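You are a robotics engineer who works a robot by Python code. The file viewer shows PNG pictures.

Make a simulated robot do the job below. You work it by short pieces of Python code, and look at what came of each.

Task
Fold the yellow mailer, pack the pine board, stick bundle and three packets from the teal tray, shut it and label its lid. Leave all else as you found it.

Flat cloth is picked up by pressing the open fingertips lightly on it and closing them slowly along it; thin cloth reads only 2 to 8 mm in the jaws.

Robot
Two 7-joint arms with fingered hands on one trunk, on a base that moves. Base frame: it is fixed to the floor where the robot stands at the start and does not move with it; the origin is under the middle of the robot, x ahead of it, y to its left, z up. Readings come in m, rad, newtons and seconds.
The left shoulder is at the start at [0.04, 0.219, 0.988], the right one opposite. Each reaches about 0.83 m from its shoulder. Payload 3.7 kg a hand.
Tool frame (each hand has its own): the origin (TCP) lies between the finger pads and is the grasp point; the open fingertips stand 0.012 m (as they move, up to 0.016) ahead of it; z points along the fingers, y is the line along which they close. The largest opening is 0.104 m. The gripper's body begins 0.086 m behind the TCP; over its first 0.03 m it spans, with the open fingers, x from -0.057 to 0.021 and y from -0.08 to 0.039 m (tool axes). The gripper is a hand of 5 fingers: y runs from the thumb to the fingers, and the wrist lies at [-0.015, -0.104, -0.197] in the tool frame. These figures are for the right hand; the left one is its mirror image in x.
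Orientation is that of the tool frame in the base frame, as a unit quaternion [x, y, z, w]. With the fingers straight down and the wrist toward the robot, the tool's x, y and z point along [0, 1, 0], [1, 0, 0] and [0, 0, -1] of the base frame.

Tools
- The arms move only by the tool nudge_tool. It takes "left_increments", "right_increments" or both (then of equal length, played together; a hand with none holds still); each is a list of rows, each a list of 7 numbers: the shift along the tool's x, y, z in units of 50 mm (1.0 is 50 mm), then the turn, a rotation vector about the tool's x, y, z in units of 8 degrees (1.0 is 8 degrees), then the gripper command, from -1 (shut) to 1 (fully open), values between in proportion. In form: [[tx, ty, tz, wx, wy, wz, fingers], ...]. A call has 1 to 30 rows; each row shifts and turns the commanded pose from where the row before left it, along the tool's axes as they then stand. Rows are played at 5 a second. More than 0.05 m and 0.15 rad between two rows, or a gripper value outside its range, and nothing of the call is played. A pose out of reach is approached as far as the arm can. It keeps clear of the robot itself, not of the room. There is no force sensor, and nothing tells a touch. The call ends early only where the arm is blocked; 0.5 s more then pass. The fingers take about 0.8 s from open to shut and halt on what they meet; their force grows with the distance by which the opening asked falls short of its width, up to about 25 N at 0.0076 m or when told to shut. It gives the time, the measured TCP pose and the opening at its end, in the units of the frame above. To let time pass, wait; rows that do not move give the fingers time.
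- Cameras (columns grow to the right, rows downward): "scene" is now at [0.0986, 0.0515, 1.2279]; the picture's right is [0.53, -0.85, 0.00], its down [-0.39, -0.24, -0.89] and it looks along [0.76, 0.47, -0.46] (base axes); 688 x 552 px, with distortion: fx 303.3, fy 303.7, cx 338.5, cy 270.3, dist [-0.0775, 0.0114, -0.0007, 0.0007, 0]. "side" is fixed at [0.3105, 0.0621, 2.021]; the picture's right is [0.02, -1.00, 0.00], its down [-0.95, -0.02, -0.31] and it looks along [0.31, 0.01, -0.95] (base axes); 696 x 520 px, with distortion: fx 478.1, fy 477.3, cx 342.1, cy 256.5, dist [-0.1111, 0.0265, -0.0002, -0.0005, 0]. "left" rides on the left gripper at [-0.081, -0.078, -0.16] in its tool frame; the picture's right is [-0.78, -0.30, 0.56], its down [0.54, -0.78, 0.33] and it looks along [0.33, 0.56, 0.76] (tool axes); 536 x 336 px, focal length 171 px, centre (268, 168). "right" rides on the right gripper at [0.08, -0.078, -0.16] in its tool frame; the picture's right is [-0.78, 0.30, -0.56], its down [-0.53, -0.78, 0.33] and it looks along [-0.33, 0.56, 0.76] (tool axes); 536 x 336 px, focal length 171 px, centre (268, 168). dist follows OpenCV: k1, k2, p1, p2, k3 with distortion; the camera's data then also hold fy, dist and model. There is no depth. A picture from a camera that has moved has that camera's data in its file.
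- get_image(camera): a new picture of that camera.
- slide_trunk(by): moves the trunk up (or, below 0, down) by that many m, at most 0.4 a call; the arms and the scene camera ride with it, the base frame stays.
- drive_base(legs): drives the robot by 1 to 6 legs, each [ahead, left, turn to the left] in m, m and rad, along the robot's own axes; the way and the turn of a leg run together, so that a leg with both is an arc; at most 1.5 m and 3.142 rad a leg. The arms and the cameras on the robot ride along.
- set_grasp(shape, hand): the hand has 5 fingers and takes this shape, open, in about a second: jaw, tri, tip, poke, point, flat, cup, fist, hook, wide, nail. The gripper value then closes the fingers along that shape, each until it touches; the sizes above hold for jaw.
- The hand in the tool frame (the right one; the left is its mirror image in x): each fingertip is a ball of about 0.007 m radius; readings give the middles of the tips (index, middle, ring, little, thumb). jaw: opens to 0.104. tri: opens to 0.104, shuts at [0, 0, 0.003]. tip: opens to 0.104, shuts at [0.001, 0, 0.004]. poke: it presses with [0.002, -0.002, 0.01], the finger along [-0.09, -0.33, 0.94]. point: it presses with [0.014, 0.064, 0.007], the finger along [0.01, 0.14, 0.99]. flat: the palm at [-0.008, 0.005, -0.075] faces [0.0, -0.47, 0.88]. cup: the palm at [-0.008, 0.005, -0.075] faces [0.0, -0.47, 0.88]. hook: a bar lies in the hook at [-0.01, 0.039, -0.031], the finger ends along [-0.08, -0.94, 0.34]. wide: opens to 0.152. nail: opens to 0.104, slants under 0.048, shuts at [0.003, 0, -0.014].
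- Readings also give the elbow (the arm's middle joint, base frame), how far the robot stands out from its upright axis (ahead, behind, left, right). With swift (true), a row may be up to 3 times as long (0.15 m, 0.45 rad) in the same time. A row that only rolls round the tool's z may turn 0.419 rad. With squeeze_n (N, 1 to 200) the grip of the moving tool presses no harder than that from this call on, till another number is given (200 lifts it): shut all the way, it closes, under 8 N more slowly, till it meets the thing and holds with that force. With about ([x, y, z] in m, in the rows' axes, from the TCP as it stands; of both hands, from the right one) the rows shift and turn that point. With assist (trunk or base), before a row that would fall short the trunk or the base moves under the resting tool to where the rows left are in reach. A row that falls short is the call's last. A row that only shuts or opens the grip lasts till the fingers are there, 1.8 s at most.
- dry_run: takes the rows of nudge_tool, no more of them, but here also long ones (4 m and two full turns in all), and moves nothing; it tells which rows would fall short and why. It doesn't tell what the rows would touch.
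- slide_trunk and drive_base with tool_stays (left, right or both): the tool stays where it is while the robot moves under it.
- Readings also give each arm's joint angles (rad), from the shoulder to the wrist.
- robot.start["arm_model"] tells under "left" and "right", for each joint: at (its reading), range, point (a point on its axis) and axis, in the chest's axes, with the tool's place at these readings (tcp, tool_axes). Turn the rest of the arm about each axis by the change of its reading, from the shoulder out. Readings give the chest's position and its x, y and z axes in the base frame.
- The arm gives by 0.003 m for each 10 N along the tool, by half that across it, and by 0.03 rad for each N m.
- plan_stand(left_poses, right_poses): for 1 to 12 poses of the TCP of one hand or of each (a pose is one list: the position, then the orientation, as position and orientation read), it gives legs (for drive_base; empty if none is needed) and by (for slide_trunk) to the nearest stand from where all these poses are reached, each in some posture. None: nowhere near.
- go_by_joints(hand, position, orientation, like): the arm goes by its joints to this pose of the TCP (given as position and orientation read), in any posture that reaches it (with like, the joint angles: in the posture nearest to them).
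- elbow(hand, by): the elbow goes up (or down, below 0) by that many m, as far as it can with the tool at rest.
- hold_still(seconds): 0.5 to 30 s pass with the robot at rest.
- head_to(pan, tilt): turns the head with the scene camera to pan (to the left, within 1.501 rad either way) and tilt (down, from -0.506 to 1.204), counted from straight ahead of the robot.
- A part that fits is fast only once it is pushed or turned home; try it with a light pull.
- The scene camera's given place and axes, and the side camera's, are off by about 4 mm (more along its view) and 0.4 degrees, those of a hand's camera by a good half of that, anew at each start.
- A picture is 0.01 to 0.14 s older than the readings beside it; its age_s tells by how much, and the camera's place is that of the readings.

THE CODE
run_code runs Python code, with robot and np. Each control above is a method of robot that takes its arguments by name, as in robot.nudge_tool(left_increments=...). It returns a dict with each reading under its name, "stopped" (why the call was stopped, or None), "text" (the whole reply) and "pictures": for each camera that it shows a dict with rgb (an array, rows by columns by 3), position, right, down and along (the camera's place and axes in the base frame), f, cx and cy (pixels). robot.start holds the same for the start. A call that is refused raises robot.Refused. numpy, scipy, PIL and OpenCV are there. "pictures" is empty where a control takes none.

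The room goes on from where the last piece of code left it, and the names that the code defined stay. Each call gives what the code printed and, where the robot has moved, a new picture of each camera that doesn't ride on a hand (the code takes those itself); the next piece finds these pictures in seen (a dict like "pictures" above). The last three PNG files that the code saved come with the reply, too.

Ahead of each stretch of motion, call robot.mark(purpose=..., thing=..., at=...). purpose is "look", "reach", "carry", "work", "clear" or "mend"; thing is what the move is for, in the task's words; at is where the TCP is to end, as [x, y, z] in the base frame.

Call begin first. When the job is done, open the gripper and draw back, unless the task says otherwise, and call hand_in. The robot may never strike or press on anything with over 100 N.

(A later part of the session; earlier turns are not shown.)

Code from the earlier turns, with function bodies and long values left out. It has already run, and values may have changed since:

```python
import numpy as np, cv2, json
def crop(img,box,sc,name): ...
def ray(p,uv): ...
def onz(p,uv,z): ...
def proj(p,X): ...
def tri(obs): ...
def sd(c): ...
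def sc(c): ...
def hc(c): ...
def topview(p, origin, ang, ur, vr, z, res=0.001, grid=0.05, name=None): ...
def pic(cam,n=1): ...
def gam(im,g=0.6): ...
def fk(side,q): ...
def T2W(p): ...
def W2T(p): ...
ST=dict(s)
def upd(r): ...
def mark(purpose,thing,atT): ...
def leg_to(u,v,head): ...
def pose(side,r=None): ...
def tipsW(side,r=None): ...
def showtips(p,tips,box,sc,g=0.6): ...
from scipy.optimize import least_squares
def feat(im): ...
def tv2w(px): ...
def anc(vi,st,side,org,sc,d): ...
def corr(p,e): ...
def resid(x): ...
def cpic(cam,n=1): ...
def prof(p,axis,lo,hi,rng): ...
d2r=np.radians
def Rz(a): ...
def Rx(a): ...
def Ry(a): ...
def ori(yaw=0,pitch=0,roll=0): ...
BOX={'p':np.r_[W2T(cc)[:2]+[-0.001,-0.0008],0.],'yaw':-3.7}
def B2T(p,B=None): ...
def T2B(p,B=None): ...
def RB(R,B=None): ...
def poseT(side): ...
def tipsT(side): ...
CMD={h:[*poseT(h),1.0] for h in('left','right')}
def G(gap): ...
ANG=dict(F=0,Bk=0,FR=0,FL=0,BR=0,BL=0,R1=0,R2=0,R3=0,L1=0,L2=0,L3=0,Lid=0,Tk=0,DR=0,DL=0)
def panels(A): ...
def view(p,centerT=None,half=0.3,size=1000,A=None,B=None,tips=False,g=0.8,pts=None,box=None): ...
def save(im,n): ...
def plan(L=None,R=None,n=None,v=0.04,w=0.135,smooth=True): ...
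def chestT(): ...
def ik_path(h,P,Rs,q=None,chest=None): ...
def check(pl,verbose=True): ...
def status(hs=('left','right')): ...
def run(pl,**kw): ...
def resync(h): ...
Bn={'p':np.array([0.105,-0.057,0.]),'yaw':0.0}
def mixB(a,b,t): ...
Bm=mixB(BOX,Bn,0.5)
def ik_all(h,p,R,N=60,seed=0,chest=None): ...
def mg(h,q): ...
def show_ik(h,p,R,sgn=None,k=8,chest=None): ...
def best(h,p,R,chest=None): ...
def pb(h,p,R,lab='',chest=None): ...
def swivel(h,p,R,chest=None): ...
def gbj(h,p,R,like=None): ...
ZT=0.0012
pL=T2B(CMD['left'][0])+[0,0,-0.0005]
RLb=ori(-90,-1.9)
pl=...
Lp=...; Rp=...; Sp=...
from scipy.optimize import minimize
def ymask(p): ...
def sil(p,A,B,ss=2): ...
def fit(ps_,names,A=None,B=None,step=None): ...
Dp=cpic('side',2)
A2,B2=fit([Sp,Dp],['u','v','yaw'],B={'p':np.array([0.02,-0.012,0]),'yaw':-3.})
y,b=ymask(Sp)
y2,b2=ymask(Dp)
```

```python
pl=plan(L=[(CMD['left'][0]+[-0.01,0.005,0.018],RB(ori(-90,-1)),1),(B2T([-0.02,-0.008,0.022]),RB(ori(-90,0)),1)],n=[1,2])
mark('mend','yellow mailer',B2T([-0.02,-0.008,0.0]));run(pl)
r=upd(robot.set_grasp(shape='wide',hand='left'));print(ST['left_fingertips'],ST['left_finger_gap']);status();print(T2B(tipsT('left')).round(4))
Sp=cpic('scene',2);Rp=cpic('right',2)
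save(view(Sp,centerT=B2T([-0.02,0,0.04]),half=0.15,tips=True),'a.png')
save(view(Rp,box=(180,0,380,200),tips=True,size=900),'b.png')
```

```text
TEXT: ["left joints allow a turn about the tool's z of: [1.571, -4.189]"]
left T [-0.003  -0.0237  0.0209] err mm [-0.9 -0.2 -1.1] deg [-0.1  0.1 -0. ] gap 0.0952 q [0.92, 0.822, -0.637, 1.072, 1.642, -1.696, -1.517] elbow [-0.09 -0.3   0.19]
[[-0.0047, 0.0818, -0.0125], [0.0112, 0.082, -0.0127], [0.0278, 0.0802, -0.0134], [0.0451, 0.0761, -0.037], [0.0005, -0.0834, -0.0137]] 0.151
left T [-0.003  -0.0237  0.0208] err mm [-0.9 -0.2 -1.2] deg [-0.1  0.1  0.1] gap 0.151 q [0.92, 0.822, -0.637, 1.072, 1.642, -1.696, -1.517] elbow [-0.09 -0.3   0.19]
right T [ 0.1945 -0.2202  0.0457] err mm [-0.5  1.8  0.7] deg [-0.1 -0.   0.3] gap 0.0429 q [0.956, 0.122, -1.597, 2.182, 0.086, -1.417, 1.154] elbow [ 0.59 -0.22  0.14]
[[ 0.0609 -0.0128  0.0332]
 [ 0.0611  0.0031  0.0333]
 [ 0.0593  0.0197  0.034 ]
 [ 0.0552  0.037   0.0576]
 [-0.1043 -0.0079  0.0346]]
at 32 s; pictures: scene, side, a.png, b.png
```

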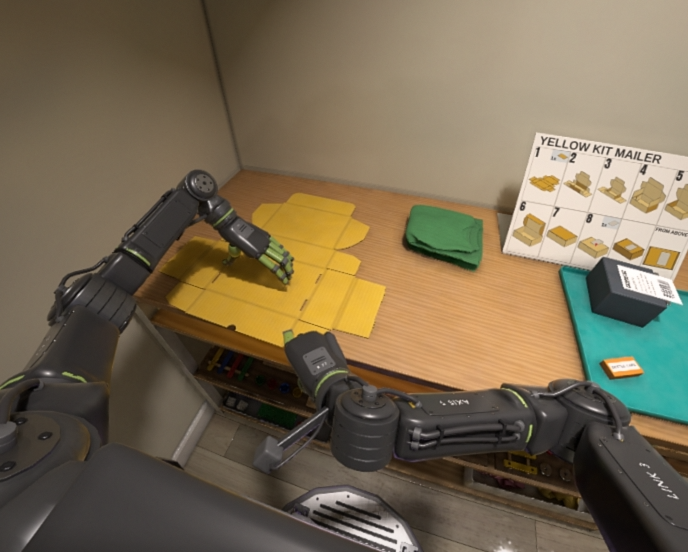

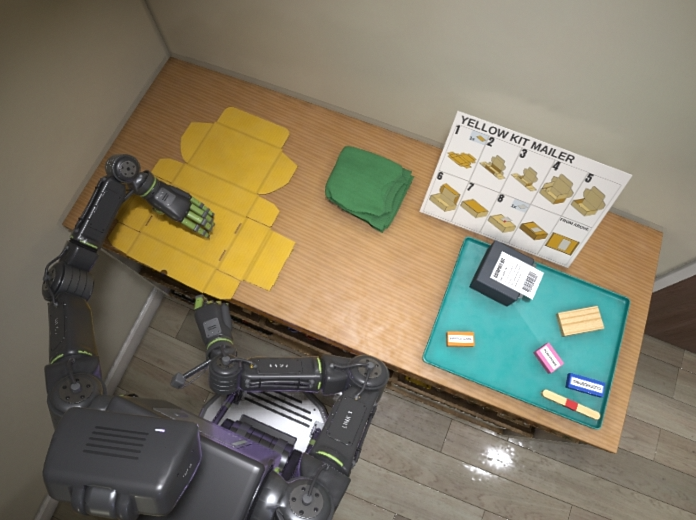

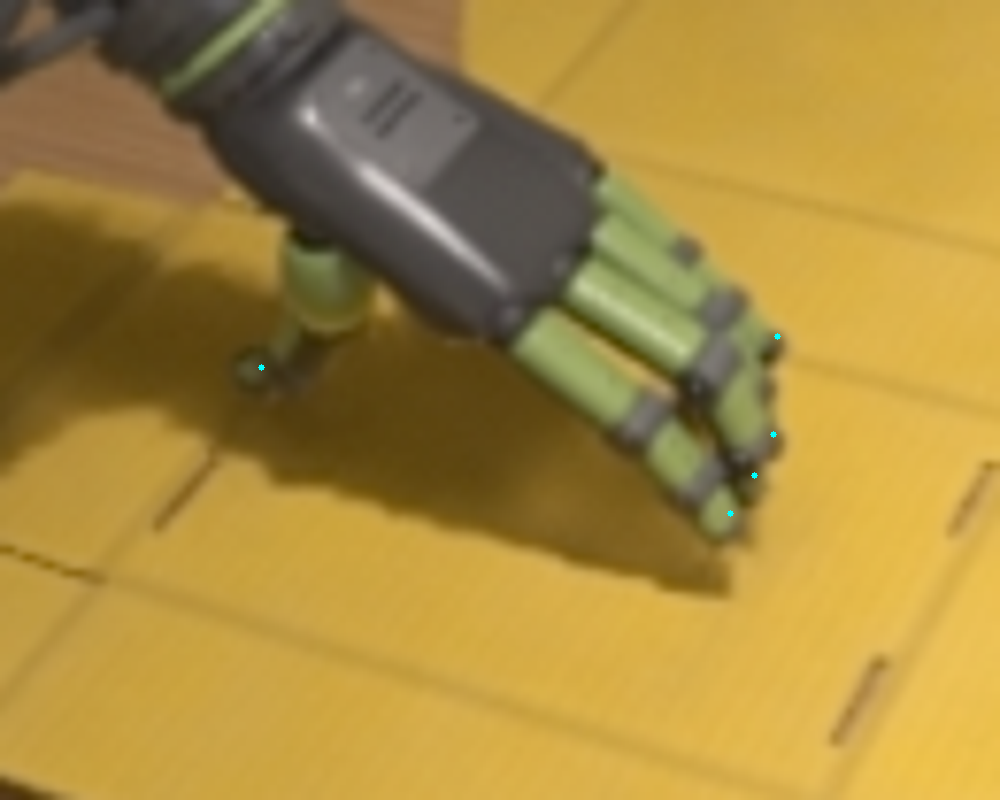

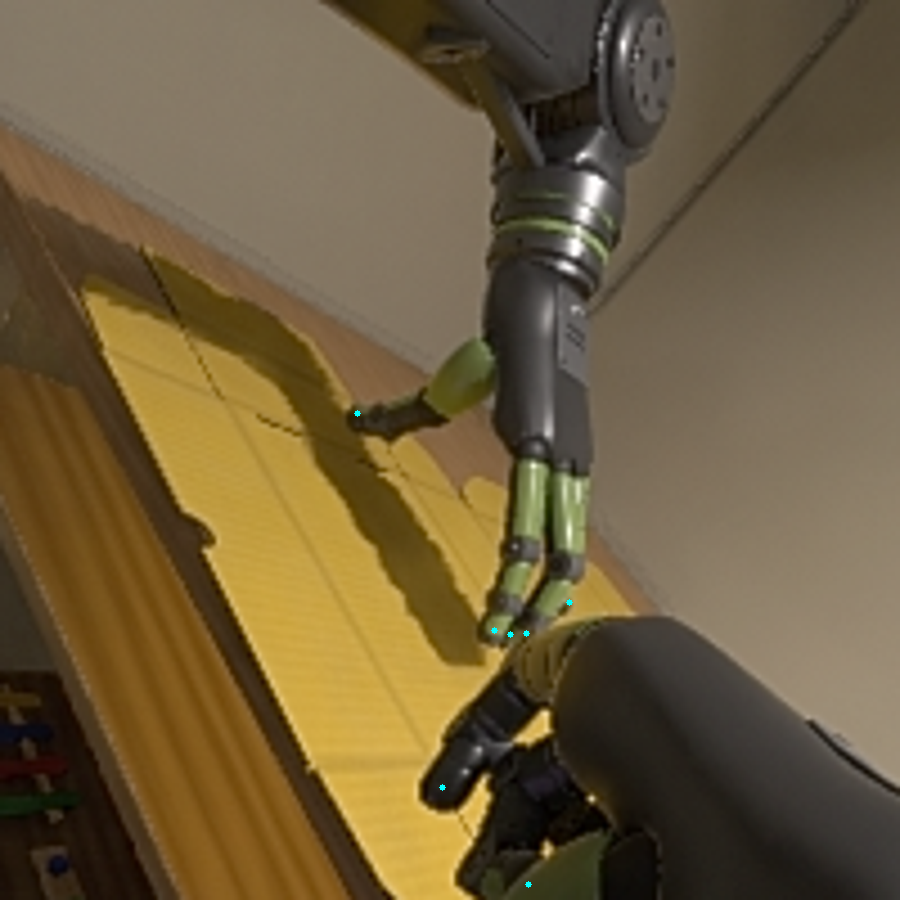

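```python
pL=np.array([-0.018,-0.008,-0.0075]);RLb=ori(-90,-0.3)
B0=dict(BOX);Bm=mixB(B0,Bn,0.4)
pl=plan(L=[(B2T(pL+[0,0,0.008]),RB(RLb),1),(B2T(pL),RB(RLb),1),(B2T(pL),RB(RLb),1),(B2T(pL,Bm),RB(RLb,Bm),1)],n=[2,2,1,4])
mark('carry','yellow mailer',B2T(pL,Bn));run(pl)
print(ST['left_fingertips']);print(T2B(tipsT('left'),Bm).round(4))
Sp=cpic('scene',2);Dp=cpic('side',1)
A2,B2=fit([Sp,Dp],['u','v','yaw'],B=mixB(B0,Bn,0.3));print(Bm)
save(view(Sp,half=0.33,A=ANG,B=B2,tips=True),'a.png')
```

```text
TEXT: ["left joints allow a turn about the tool's z of: [1.745, -2.793]"]
left T [ 0.0352 -0.0373 -0.0036] err mm [0.5 2.8 3.9] deg [ 0.  -1.  -0.1] gap 0.1514 q [0.801, 0.82, -0.62, 1.227, 1.641, -1.597, -1.421] elbow [-0.09 -0.31  0.17]
[[-0.0057, 0.0831, -0.0138], [0.0123, 0.0829, -0.0137], [0.0284, 0.0843, -0.0169], [0.0457, 0.078, -0.0378], [0.0003, -0.0841, -0.0153]]
[[ 0.0654 -0.0111  0.0112]
 [ 0.0652  0.0069  0.0111]
 [ 0.0666  0.023   0.0143]
 [ 0.0601  0.0403  0.0352]
 [-0.1018 -0.0046  0.0107]]
fit [ 0.013  -0.0166  0.    ] -2.62 {}
{'p': array([ 0.05287504, -0.03252788,  0.        ]), 'yaw': np.float64(-1.2151959671248487)}
at 34 s; pictures: scene, side, a.png
```

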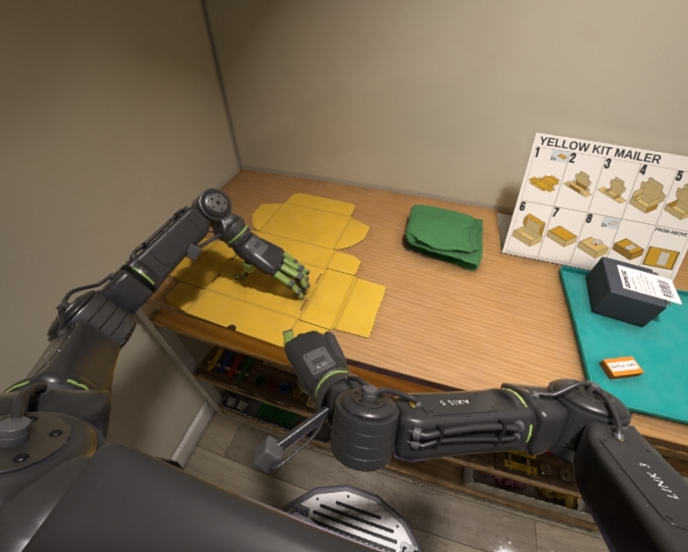

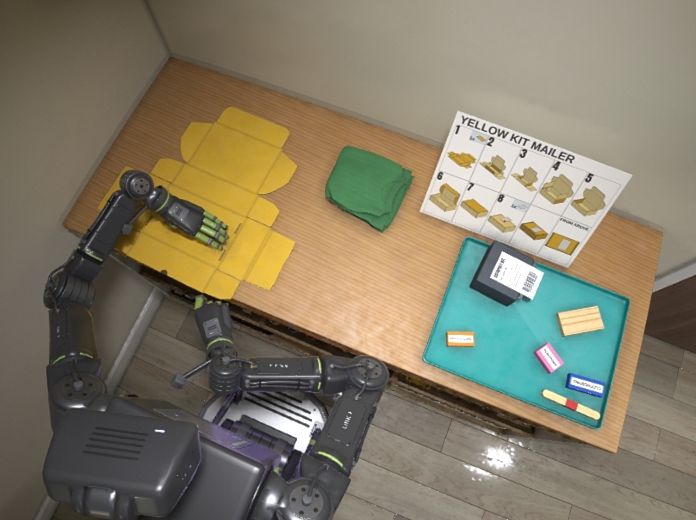

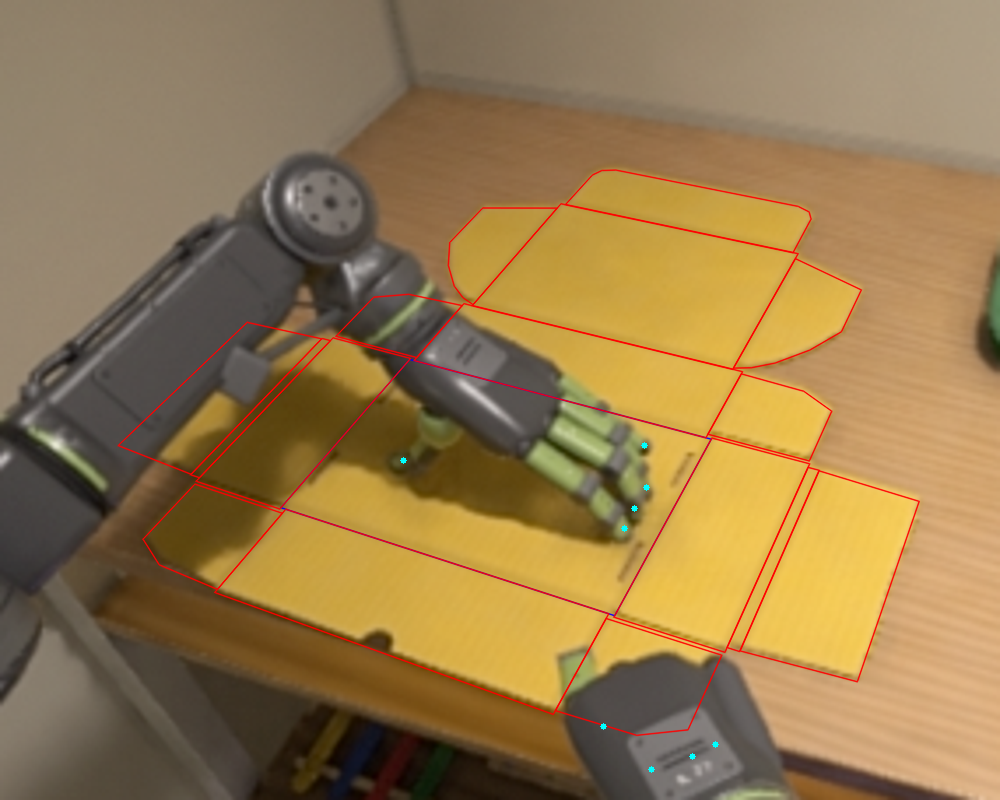

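```python
BOX.update(B2)
Rp=cpic('right',4)
im=view(Rp,box=(230,120,350,270),size=1050,g=0.5,tips=True);bx,sc_=view.last
p,R=poseT('right')
for y in np.arange(-0.08,0.081,0.01):
    X=[p+R@[0.001,y,z] for z in (-0.09,0.01)];uv=((proj(Rp,T2W(X))-bx[:2])*sc_).astype(int);cv2.line(im,tuple(uv[0].tolist()),tuple(uv[1].tolist()),(255,0,0),1);cv2.putText(im,'y%d'%round(y*1000),tuple(uv[1].tolist()),0,0.45,(255,255,255),1)
for z in np.arange(-0.09,0.011,0.01):
    X=[p+R@[0.001,y,z] for y in (-0.08,0.08)];uv=((proj(Rp,T2W(X))-bx[:2])*sc_).astype(int);cv2.line(im,tuple(uv[0].tolist()),tuple(uv[1].tolist()),(0,0,255),1)
    uv=((proj(Rp,T2W(p+R@[0.001,0,z]))-bx[:2])*sc_).astype(int)[0];cv2.putText(im,'z%d'%round(z*1000),tuple(uv.tolist()),0,0.45,(255,255,0),1)
save(im,'a.png')
Lp=cpic('left',2);save(view(Lp,box=(0,0,536,336),A=ANG,tips=True,size=1200),'b.png')
```

```text
at 34 s; pictures: a.png, b.png
```

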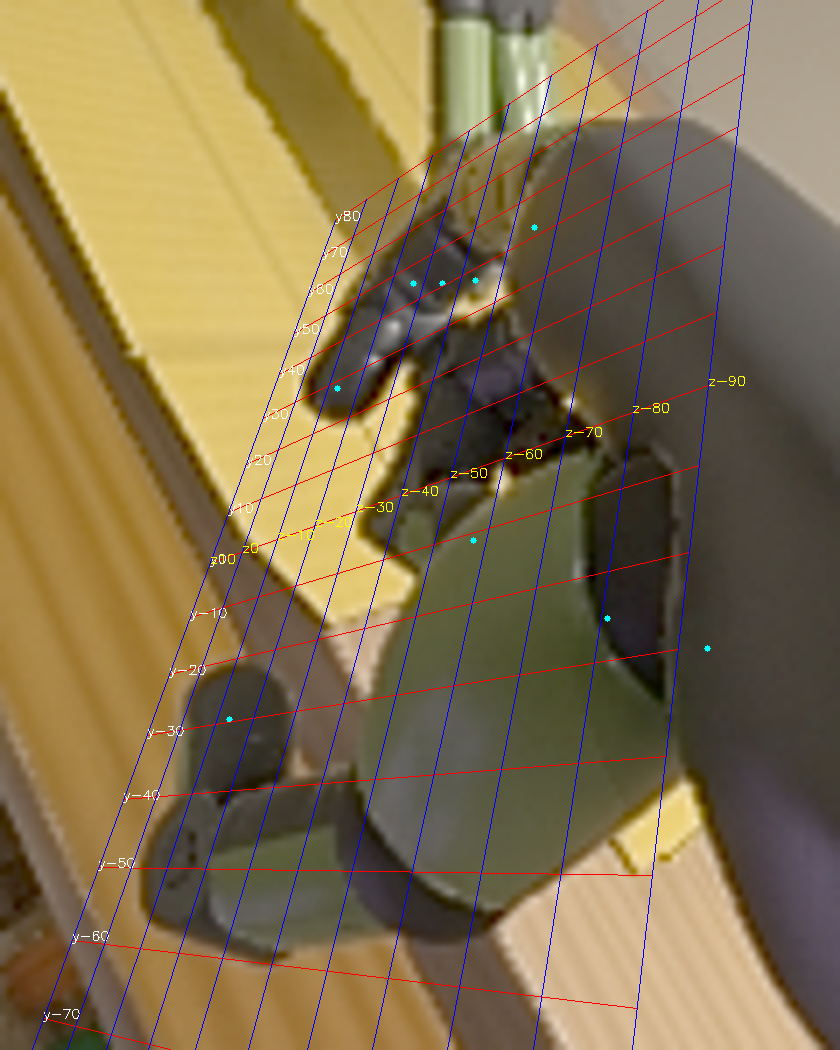

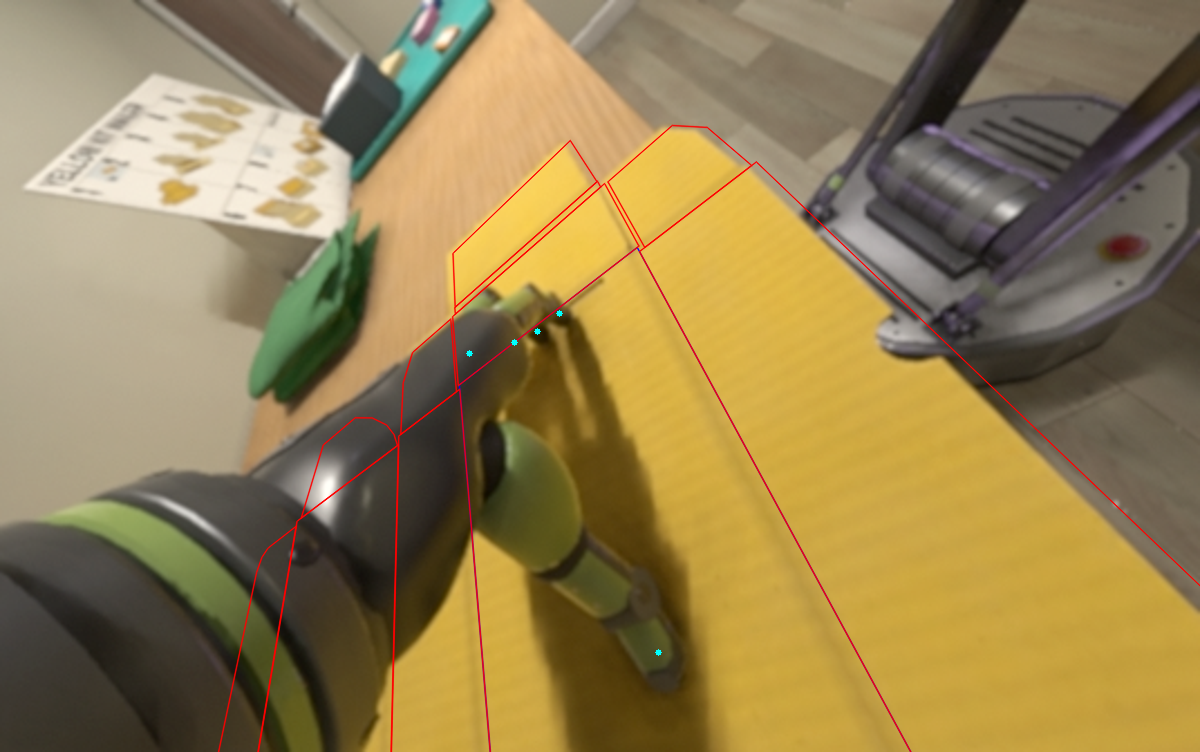

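```python
def at(pt,R,off,g=None,B=None):
    Rt=RB(R,B);return (B2T(pt,B)-Rt@np.array(off),Rt,g)
THB=np.array([0.001,-0.0295,-0.014]);IDX=np.array([0.0005,0.0285,-0.013])
RL=ori(-90,-1.0)
pl=plan(L=[(CMD['left'][0]+[-0.01,0.002,0.025],RB(RL),0.7),(B2T([-0.055,-0.006,0.024]),RB(RL),0.2)],
        R=[at([0.14,-0.185,0.03],ori(43,24),THB),at([0.095,-0.170,-0.008],ori(40,30),THB)],n=[2,3])
if check(pl):
    mark('reach','front wall of the yellow mailer',pl['right']['P'][-1]);run(pl)
    print(ST['left_fingertips']);print(T2B(tipsT('left')).round(4));print(T2B(tipsT('right')).round(4))
    Lp=cpic('left',2);Sp=cpic('scene',2);Rp=cpic('right',2)
    save(view(Lp,box=(0,0,536,336),A=ANG,tips=True,size=1200),'a.png')
    save(view(Rp,box=(0,0,536,336),A=ANG,tips=True,size=1200),'b.png')
```

```text
left 5 rows; ik err 0.0001 q end [ 0.99  0.83 -0.66  0.92  1.62 -1.75 -1.65] elbow min u,w -0.095 0.17 max v -0.289 wrist min u,w -0.142 0.19
right 5 rows; ik err 0.0002 q end [ 0.84 -0.18 -1.67  1.6  -0.26 -1.21  1.34] elbow min u,w 0.497 0.109 max v -0.225 wrist min u,w 0.208 0.113
dry: every row is in reach
TEXT: ["left joints allow a turn about the tool's z of: [1.222, -2.967]", "right joints allow a turn about the tool's z of: [0.175, -1.571]"]
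left T [-0.0371 -0.0197  0.0248] err mm [5.1 0.4 0.8] deg [-0.4 -0.4  0.1] gap 0.0916 q [0.977, 0.817, -0.634, 0.937, 1.606, -1.758, -1.625] elbow [-0.09 -0.29  0.2 ]
right T [ 0.081  -0.1628 -0.0045] err mm [-0.2  1.5  0.9] deg [-0.  -0.2  0.1] gap 0.0425 q [0.796, -0.171, -1.625, 1.606, -0.278, -1.194, 1.274] elbow [ 0.5  -0.27  0.1 ]
[[-0.0068, 0.0508, 0.0052], [0.0118, 0.0519, 0.0034], [0.0282, 0.0539, 0.0002], [0.0427, 0.0525, -0.0171], [0.0, -0.0543, 0.0034]]
[[ 0.0008 -0.0121  0.0191]
 [ 0.0019  0.0065  0.0208]
 [ 0.0039  0.0229  0.0238]
 [ 0.0027  0.0375  0.0411]
 [-0.1043 -0.0055  0.022 ]]
[[ 0.0622 -0.1293  0.0208]
 [ 0.0975 -0.1585  0.0339]
 [ 0.1158 -0.1522  0.039 ]
 [ 0.1264 -0.1483  0.0453]
 [ 0.0948 -0.1687 -0.0072]]
at 36 s; pictures: scene, side, a.png, b.png
```

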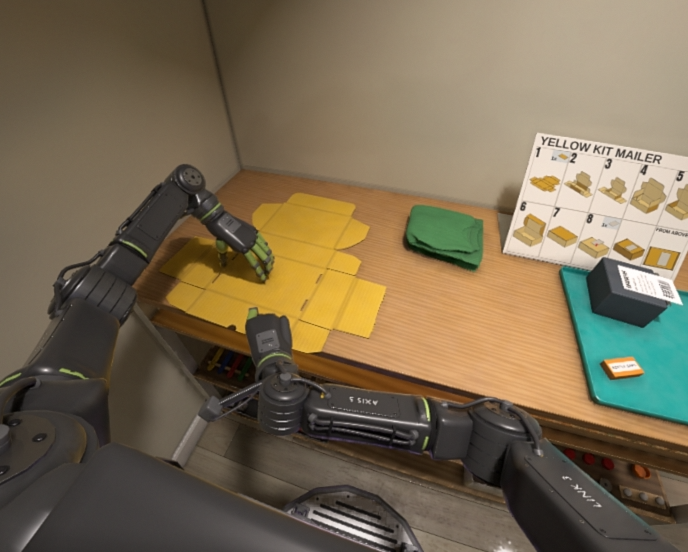

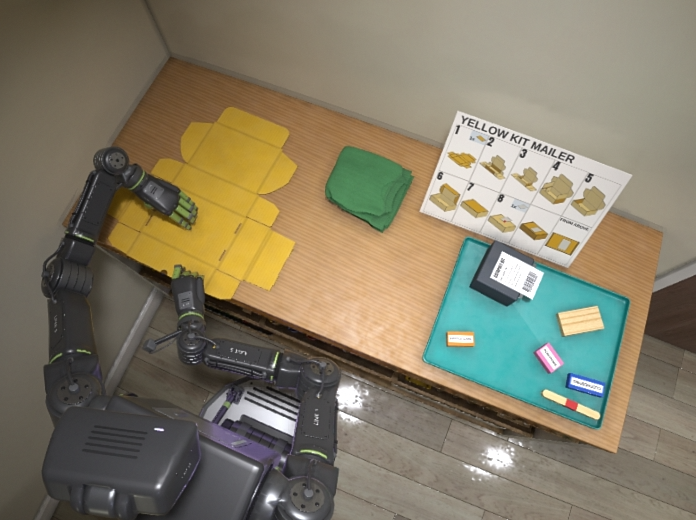

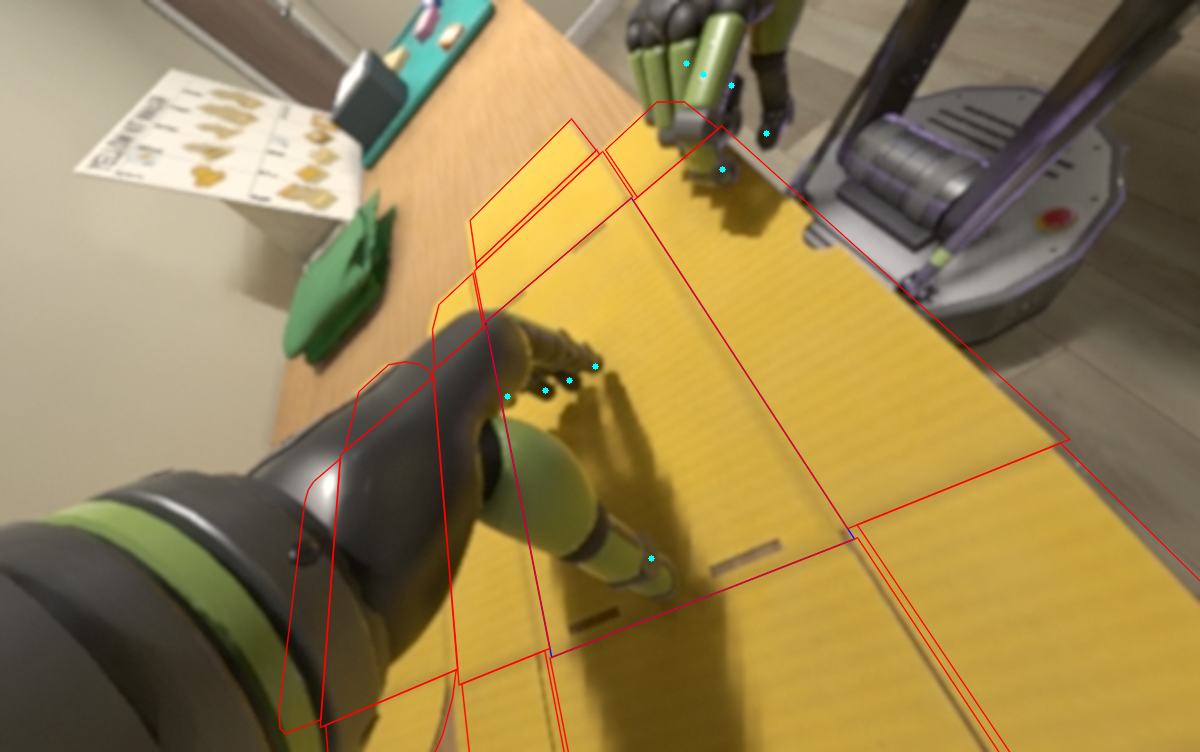

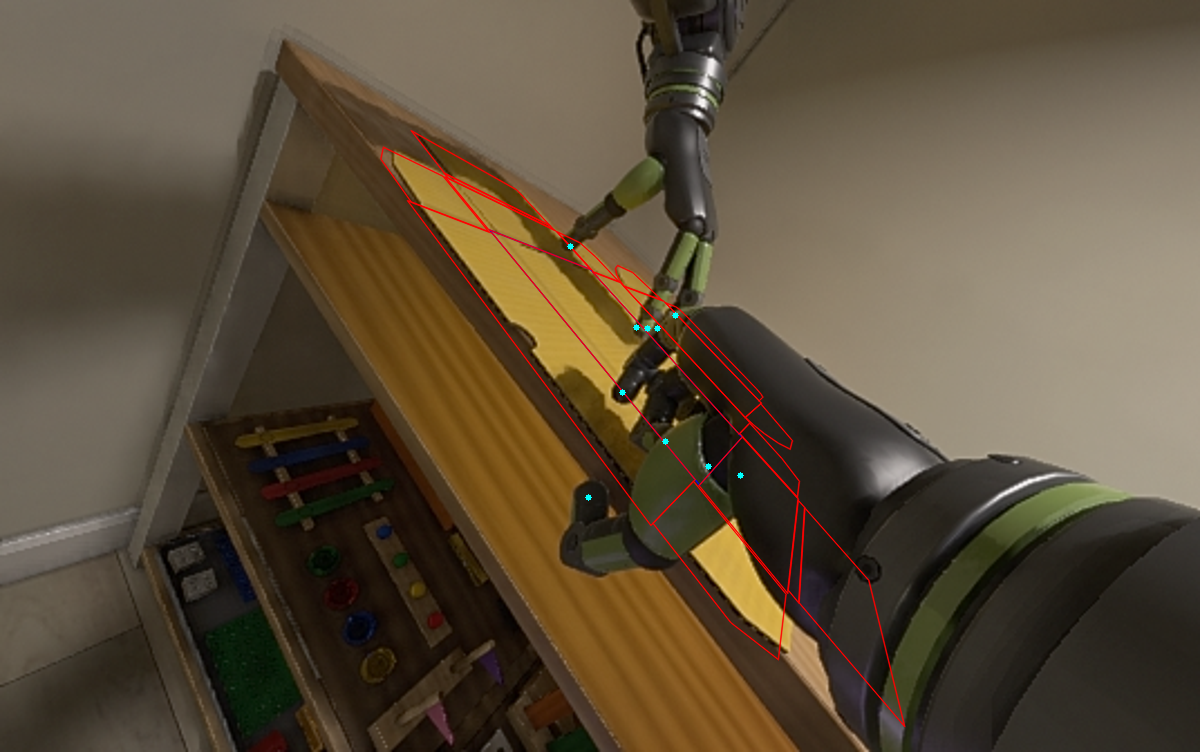

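```python
from scipy.ndimage import map_coordinates
def yimg(p):
    f=cv2.GaussianBlur(p['rgb'].astype('f4'),(0,0),0.5)+3;r,g,b=f[...,0],f[...,1],f[...,2]
    return np.log(g/b)-np.abs(np.log(r/g)-0.2)*1.5
def edgepts(A,B,z):
    out=[];tn=[]
    for n,P in panels(A).items():
        P0_=panels0[n]
        for i in range(len(P)):
            a,b=P[i],P[(i+1)%len(P)];k=max(1,int(np.linalg.norm(P0_[i]-P0_[(i+1)%len(P)])/0.008))
            for t in (np.arange(k)+0.5)/k: out.append(a+(b-a)*t);tn.append((b-a)/np.linalg.norm(b-a))
    out=np.array(out)+[0,0,z];tn=np.array(tn)
    return T2W(B2T(out,B)),T2W(B2T(out+tn*0.002,B))
panels0=panels({k:0 for k in ANG})
def efit(ps_,names,A=None,B=None,z=None,rng=(6,4,2.5),verbose=True):
    A=dict(A or ANG);B=dict(B or BOX);z=ZT if z is None else z;Y=[yimg(p) for p in ps_]
    def unpack(x):
        A2=dict(A);B2={'p':B['p'].copy(),'yaw':B['yaw']};z2=z
        for n,v in zip(names,x):
            if n=='u':B2['p'][0]+=v*0.001
            elif n=='v':B2['p'][1]+=v*0.001
            elif n=='w':z2+=v*0.001
            elif n=='yaw':B2['yaw']+=v*0.3
            else:A2[n]+=v
        return A2,B2,z2
    x=np.zeros(len(names))
    for rg in rng:
        X,X2=edgepts(*unpack(x));M=[]
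        for p,y in zip(ps_,Y):
            fr=(X-p['position'])@p['along']>0.03;uv=proj(p,X);t=proj(p,X2)-uv;t/=np.linalg.norm(t,axis=1,keepdims=True)+1e-9;nn=t[:,::-1]*[1,-1]
            H,W=y.shape;ok=fr&(uv[:,0]>8)&(uv[:,0]<W-8)&(uv[:,1]>8)&(uv[:,1]<H-8)
            ss=np.arange(-rg-2,rg+2.01,0.25);idx=np.where(ok)[0]
            pts_=uv[idx,None]+nn[idx,None]*ss[None,:,None]-0.5
            pr_=map_coordinates(y,[pts_[...,1],pts_[...,0]],order=1)
            dif=pr_[:,16:]-pr_[:,:-16];hi=np.maximum(pr_[:,16:],pr_[:,:-16]);sc2=np.abs(dif)*(hi>0.8)
            j=sc2.argmax(1);good=(sc2.max(1)>0.4)&(j>0)&(j<sc2.shape[1]-1);off=[]
            for a,b in zip(np.where(good)[0],j[good]):
                seg=pr_[a,b:b+17];g=np.abs(np.diff(seg))**2;off.append(ss[b]+0.25*((np.arange(16)+0.5)*g).sum()/g.sum())
            ii=idx[good];M.append((ii,nn[ii],uv[ii]+nn[ii]*np.array(off).reshape(-1,1)))
        def rs(x):
            X,_=edgepts(*unpack(x));return np.concatenate([((proj(p,X[ii])-q)*n_).sum(1) for p,(ii,n_,q) in zip(ps_,M) if len(ii)]+[x*0.01])
        o=least_squares(rs,x,loss='cauchy',f_scale=0.7,diff_step=None,x_scale=1);x=o.x
    A2,B2,z2=unpack(x)
    if verbose: print('efit',B2['p'].round(4),round(B2['yaw'],2),'z',round(z2,4),{n:round(float(A2[n]),1) for n in names if n in A2},'n',[len(m[0]) for m in M],'med',np.median(np.abs(o.fun)).round(2))
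    return A2,B2,z2
Dp=cpic('side',2)
for ps_ in ([Sp],[Dp],[Lp],[Rp]): efit(ps_,['u','v','yaw'])
efit([Sp,Dp,Lp,Rp],['u','v','yaw','w']);efit([Lp,Rp],['u','v','yaw','w'])
r=upd(robot.hold_still(seconds=0.5));status();print(ST['left_fingertips'])
```

```text
efit [ 0.0142 -0.0167  0.    ] -2.66 z 0.0012 {} n [243] med 0.46
efit [ 0.0142 -0.0148  0.    ] -2.62 z 0.0012 {} n [216] med 0.35
efit [ 0.0128 -0.0129  0.    ] -2.31 z 0.0012 {} n [98] med 0.3
efit [ 0.0097 -0.0116  0.    ] -2.15 z 0.0012 {} n [272] med 1.11
efit [ 0.0138 -0.0141  0.    ] -2.71 z 0.0008 {} n [225, 211, 95, 263] med 0.56
efit [ 0.0118 -0.0128  0.    ] -2.35 z 0.0015 {} n [92, 264] med 0.93
left T [-0.0373 -0.0199  0.0244] err mm [4.9 0.2 0.4] deg [-0.2 -0.1  0.2] gap 0.0896 q [0.976, 0.819, -0.634, 0.939, 1.604, -1.756, -1.623] elbow [-0.09 -0.29  0.2 ]
right T [ 0.0812 -0.1629 -0.0044] err mm [0.  1.4 1. ] deg [-0.  -0.2  0.1] gap 0.0425 q [0.796, -0.169, -1.625, 1.607, -0.278, -1.192, 1.274] elbow [ 0.5  -0.27  0.1 ]
[[-0.0057, 0.0527, 0.0037], [0.0111, 0.0533, 0.0046], [0.0282, 0.0539, 0.0002], [0.0428, 0.0517, -0.0159], [0.0003, -0.0534, 0.0031]]
at 36 s; pictures: scene, side
```

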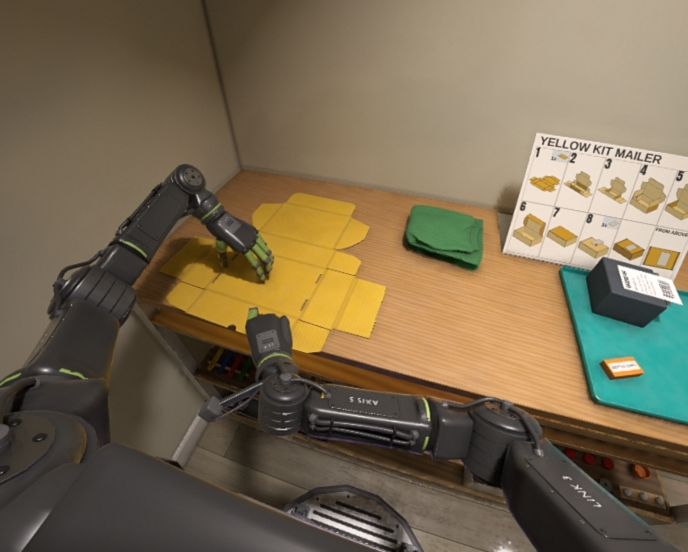

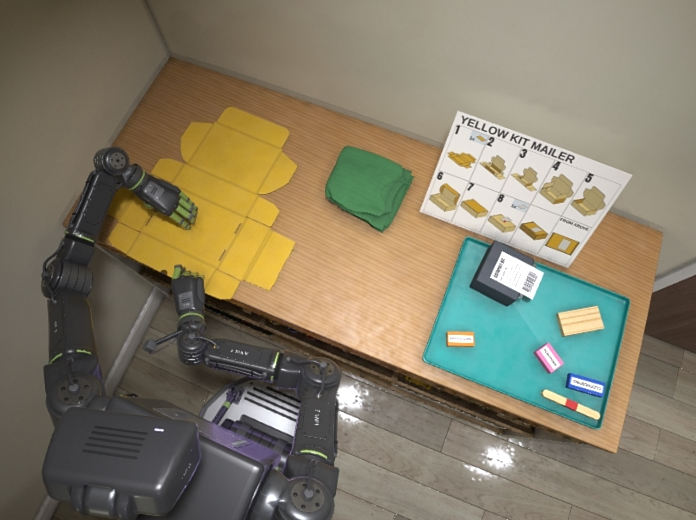

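```python
BOX.update({'p':np.array([0.013,-0.0135,0.]),'yaw':-2.5});ZT=0.0015
resync('left');resync('right')
def wallpt(u,th,r,off,sv=-1):
    t=d2r(th);return np.array([u,sv*(0.0793+r*np.cos(t)+off*np.sin(t)),ZT+r*np.sin(t)-off*np.cos(t)])
HL=(B2T([-0.055,-0.006,0.0088]),RB(ori(-90,-1.6)),0.2)
Rr=ori(40,30)
pl=plan(L=[(HL[0]+[0,0,0.005],HL[1],0.2),HL],R=[at([0.095,-0.158,-0.009],Rr,THB),at([0.095,-0.1485,-0.009],Rr,THB)],n=[2,2])
mark('work','front wall of the yellow mailer',at(wallpt(0.095,115,0.062,0.008),Rr,THB)[0])
if check(pl):
    run(pl);print(T2B(tipsT('left')).round(4))
    pl=plan(R=[at(wallpt(0.095,a,r,0.008),Rr,THB) for a,r in((12,0.069),(30,0.067),(55,0.063),(80,0.061))],n=[2,2,2,2])
    if check(pl):
        run(pl);status(['left'])
        Lp=cpic('left',2);Sp=cpic('scene',2);Rp=cpic('right',2);ANG['F']=80
        save(view(Lp,box=(0,0,536,336),A=ANG,tips=True,size=1200),'a.png')
        save(view(Rp,box=(0,0,536,336),A=ANG,tips=True,size=1200),'b.png')
        save(view(Sp,half=0.3,A=ANG,tips=True),'c.png')
```

```text
left 4 rows; ik err 0.0001 q end [ 0.97  0.8  -0.64  0.88  1.58 -1.73 -1.68] elbow min u,w -0.089 0.2 max v -0.286 wrist min u,w -0.14 0.209
right 4 rows; ik err 0.0002 q end [ 0.82 -0.16 -1.6   1.55 -0.26 -1.13  1.28] elbow min u,w 0.498 0.099 max v -0.257 wrist min u,w 0.208 0.112
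dry: every row is in reach
TEXT: ["left joints allow a turn about the tool's z of: [0.698, -4.538]", "right joints allow a turn about the tool's z of: [0.175, -1.571]"]
left T [-0.0451 -0.0146  0.0146] err mm [-2.9  2.5  5.8] deg [ 0.2 -0.7 -0.1] gap 0.0897 q [0.991, 0.794, -0.642, 0.859, 1.585, -1.747, -1.688] elbow [-0.08 -0.29  0.2 ]
right T [ 0.082  -0.1408 -0.0075] err mm [-0.4 -1.2 -1.1] deg [-0.  -0.2 -0. ] gap 0.0425 q [0.813, -0.157, -1.597, 1.559, -0.255, -1.127, 1.265] elbow [ 0.51 -0.26  0.1 ]
[[-0.0053 -0.0094  0.0101]
 [-0.0053  0.0078  0.0105]
 [-0.004   0.0245  0.0137]
 [-0.0059  0.039   0.0299]
 [-0.1113 -0.0039  0.013 ]]
right 8 rows; ik err 0.0001 q end [ 0.97 -0.16 -1.46  1.56 -0.05 -1.12  1.14] elbow min u,w 0.5 0.103 max v -0.229 wrist min u,w 0.21 0.112
dry: every row is in reach
TEXT: ["right joints allow a turn about the tool's z of: [0.524, -1.222]"]
right T [ 0.0858 -0.09    0.0628] err mm [ 1.2 -1.1 -0. ] deg [-0.2  0.1  0.2] gap 0.0431 q [1.021, -0.147, -1.515, 1.574, -0.03, -1.122, 1.213] elbow [ 0.51 -0.22  0.15]
left T [-0.0435 -0.0135  0.0165] err mm [-1.3  3.6  7.7] deg [ 0.6 -1.1  0.2] gap 0.0897 q [0.99, 0.794, -0.639, 0.859, 1.588, -1.742, -1.686] elbow [-0.08 -0.29  0.21]
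at 40 s; pictures: scene, side, a.png, b.png, c.png
```

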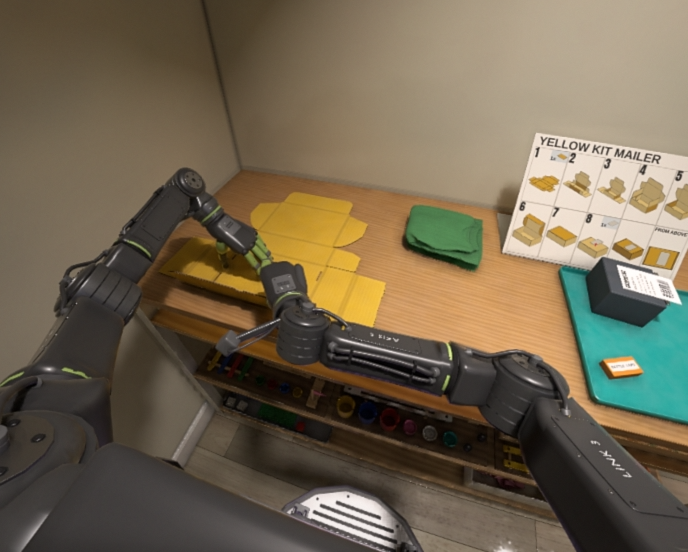

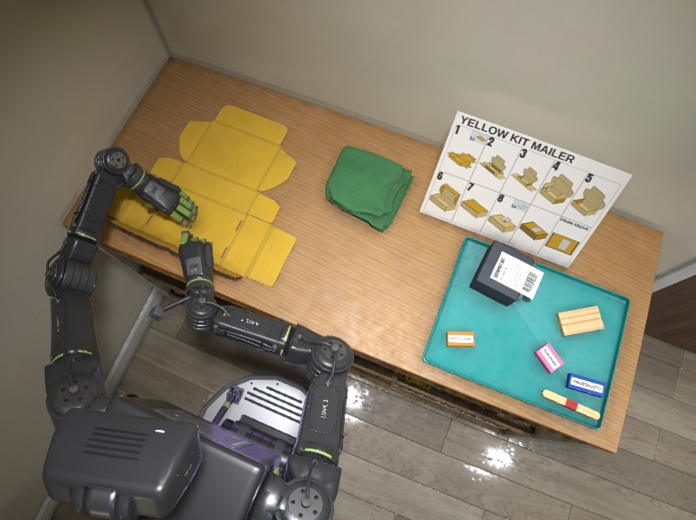

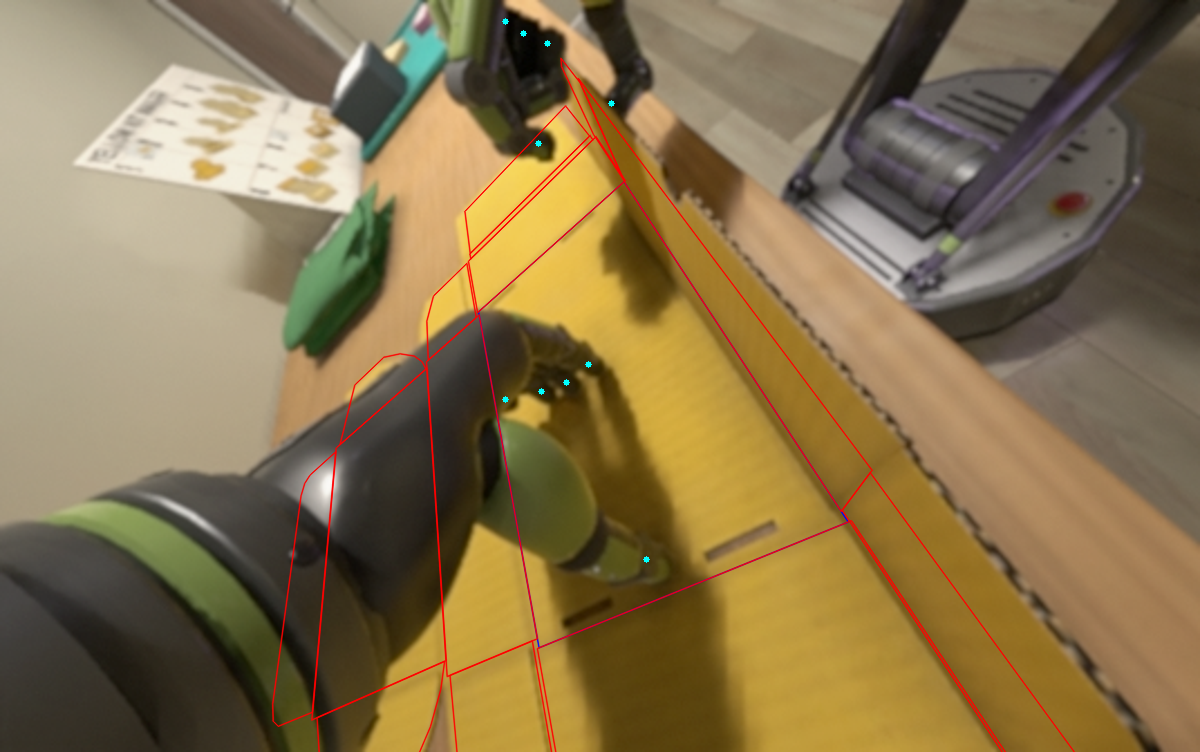

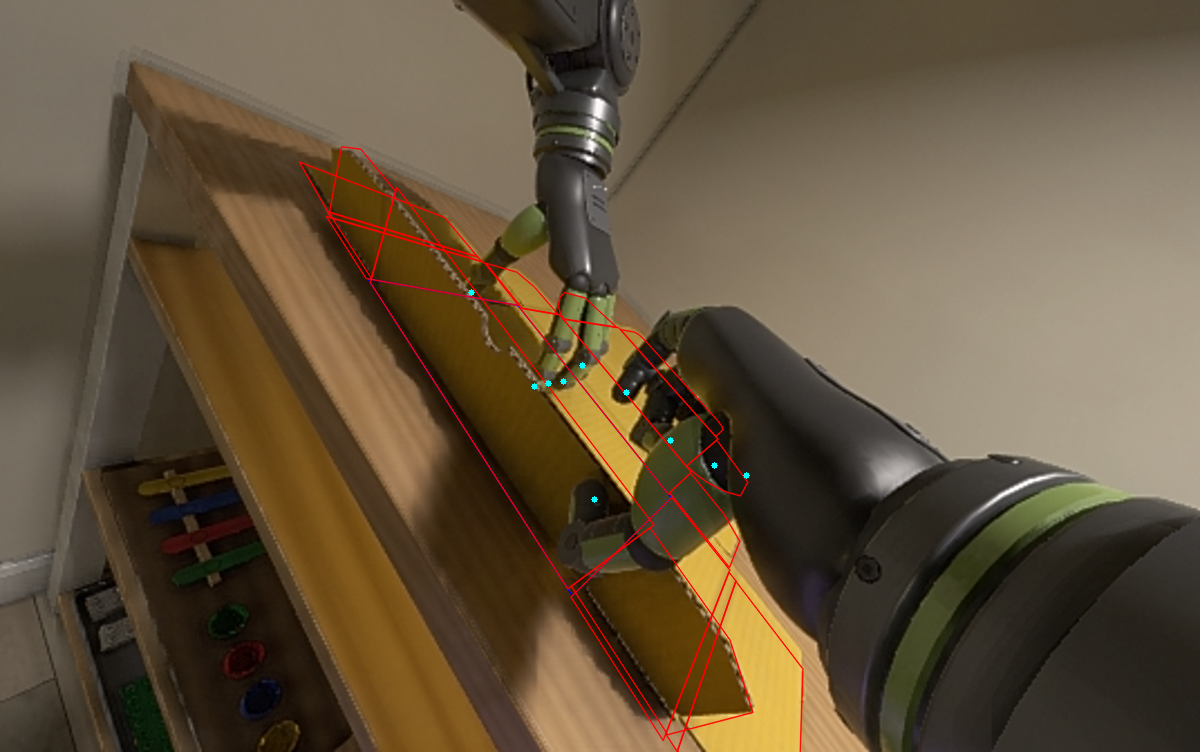

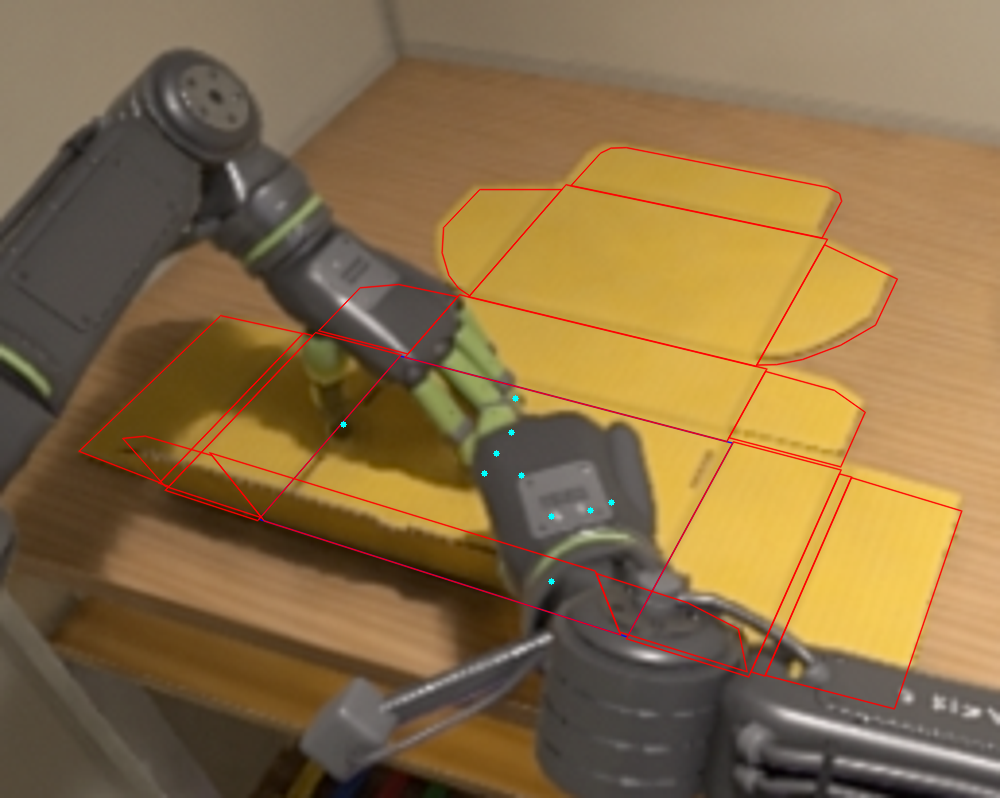

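```python
Dp=cpic('side',2)
A2,B2,z2=efit([Sp,Dp,Lp,Rp],['u','v','yaw','F','w'],A=dict(ANG,F=73),B={'p':np.array([0.013,-0.010,0]),'yaw':-1.})
A2,B2,z2=efit([Sp,Dp,Lp,Rp],['u','v','yaw','F','FR','FL'],A=A2,B=B2)
save(view(Lp,box=(0,0,536,336),A=A2,B=B2,tips=True,size=1200),'a.png')
save(view(Rp,box=(0,0,536,336),A=A2,B=B2,tips=True,size=1200),'b.png')
print(T2B(tipsT('right'),B2).round(4),ST['right_fingertips']);print(T2B(tipsT('left'),B2).round(4),ST['left_fingertips'])
```

```text
efit [ 0.0137 -0.0092  0.    ] -1.14 z 0.0018 {'F': 73.1} n [242, 270, 131, 320] med 0.67
efit [ 0.0135 -0.0091  0.    ] -1.18 z 0.0015 {'F': 73.0, 'FR': 1.3, 'FL': -0.1} n [243, 271, 130, 313] med 0.63
[[ 0.062  -0.0655  0.0881]
 [ 0.0966 -0.0954  0.1012]
 [ 0.1151 -0.0894  0.1061]
 [ 0.1258 -0.0858  0.1124]
 [ 0.0944 -0.1051  0.0604]] [[0.0007, 0.0285, -0.0128], [-0.0075, -0.004, -0.0466], [-0.0256, -0.0075, -0.0544], [-0.0362, -0.0077, -0.0618], [0.0002, -0.0297, -0.0143]]
[[-0.0044 -0.0123  0.0123]
 [-0.0049  0.0052  0.0126]
 [-0.0025  0.0215  0.0161]
 [-0.0043  0.036   0.0324]
 [-0.1102 -0.0049  0.0145]] [[-0.0057, 0.0527, 0.0037], [0.0118, 0.0518, 0.0036], [0.0282, 0.0539, 0.0002], [0.0428, 0.0517, -0.0159], [-0.0004, -0.0533, 0.0024]]
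at 40 s; pictures: a.png, b.png
```

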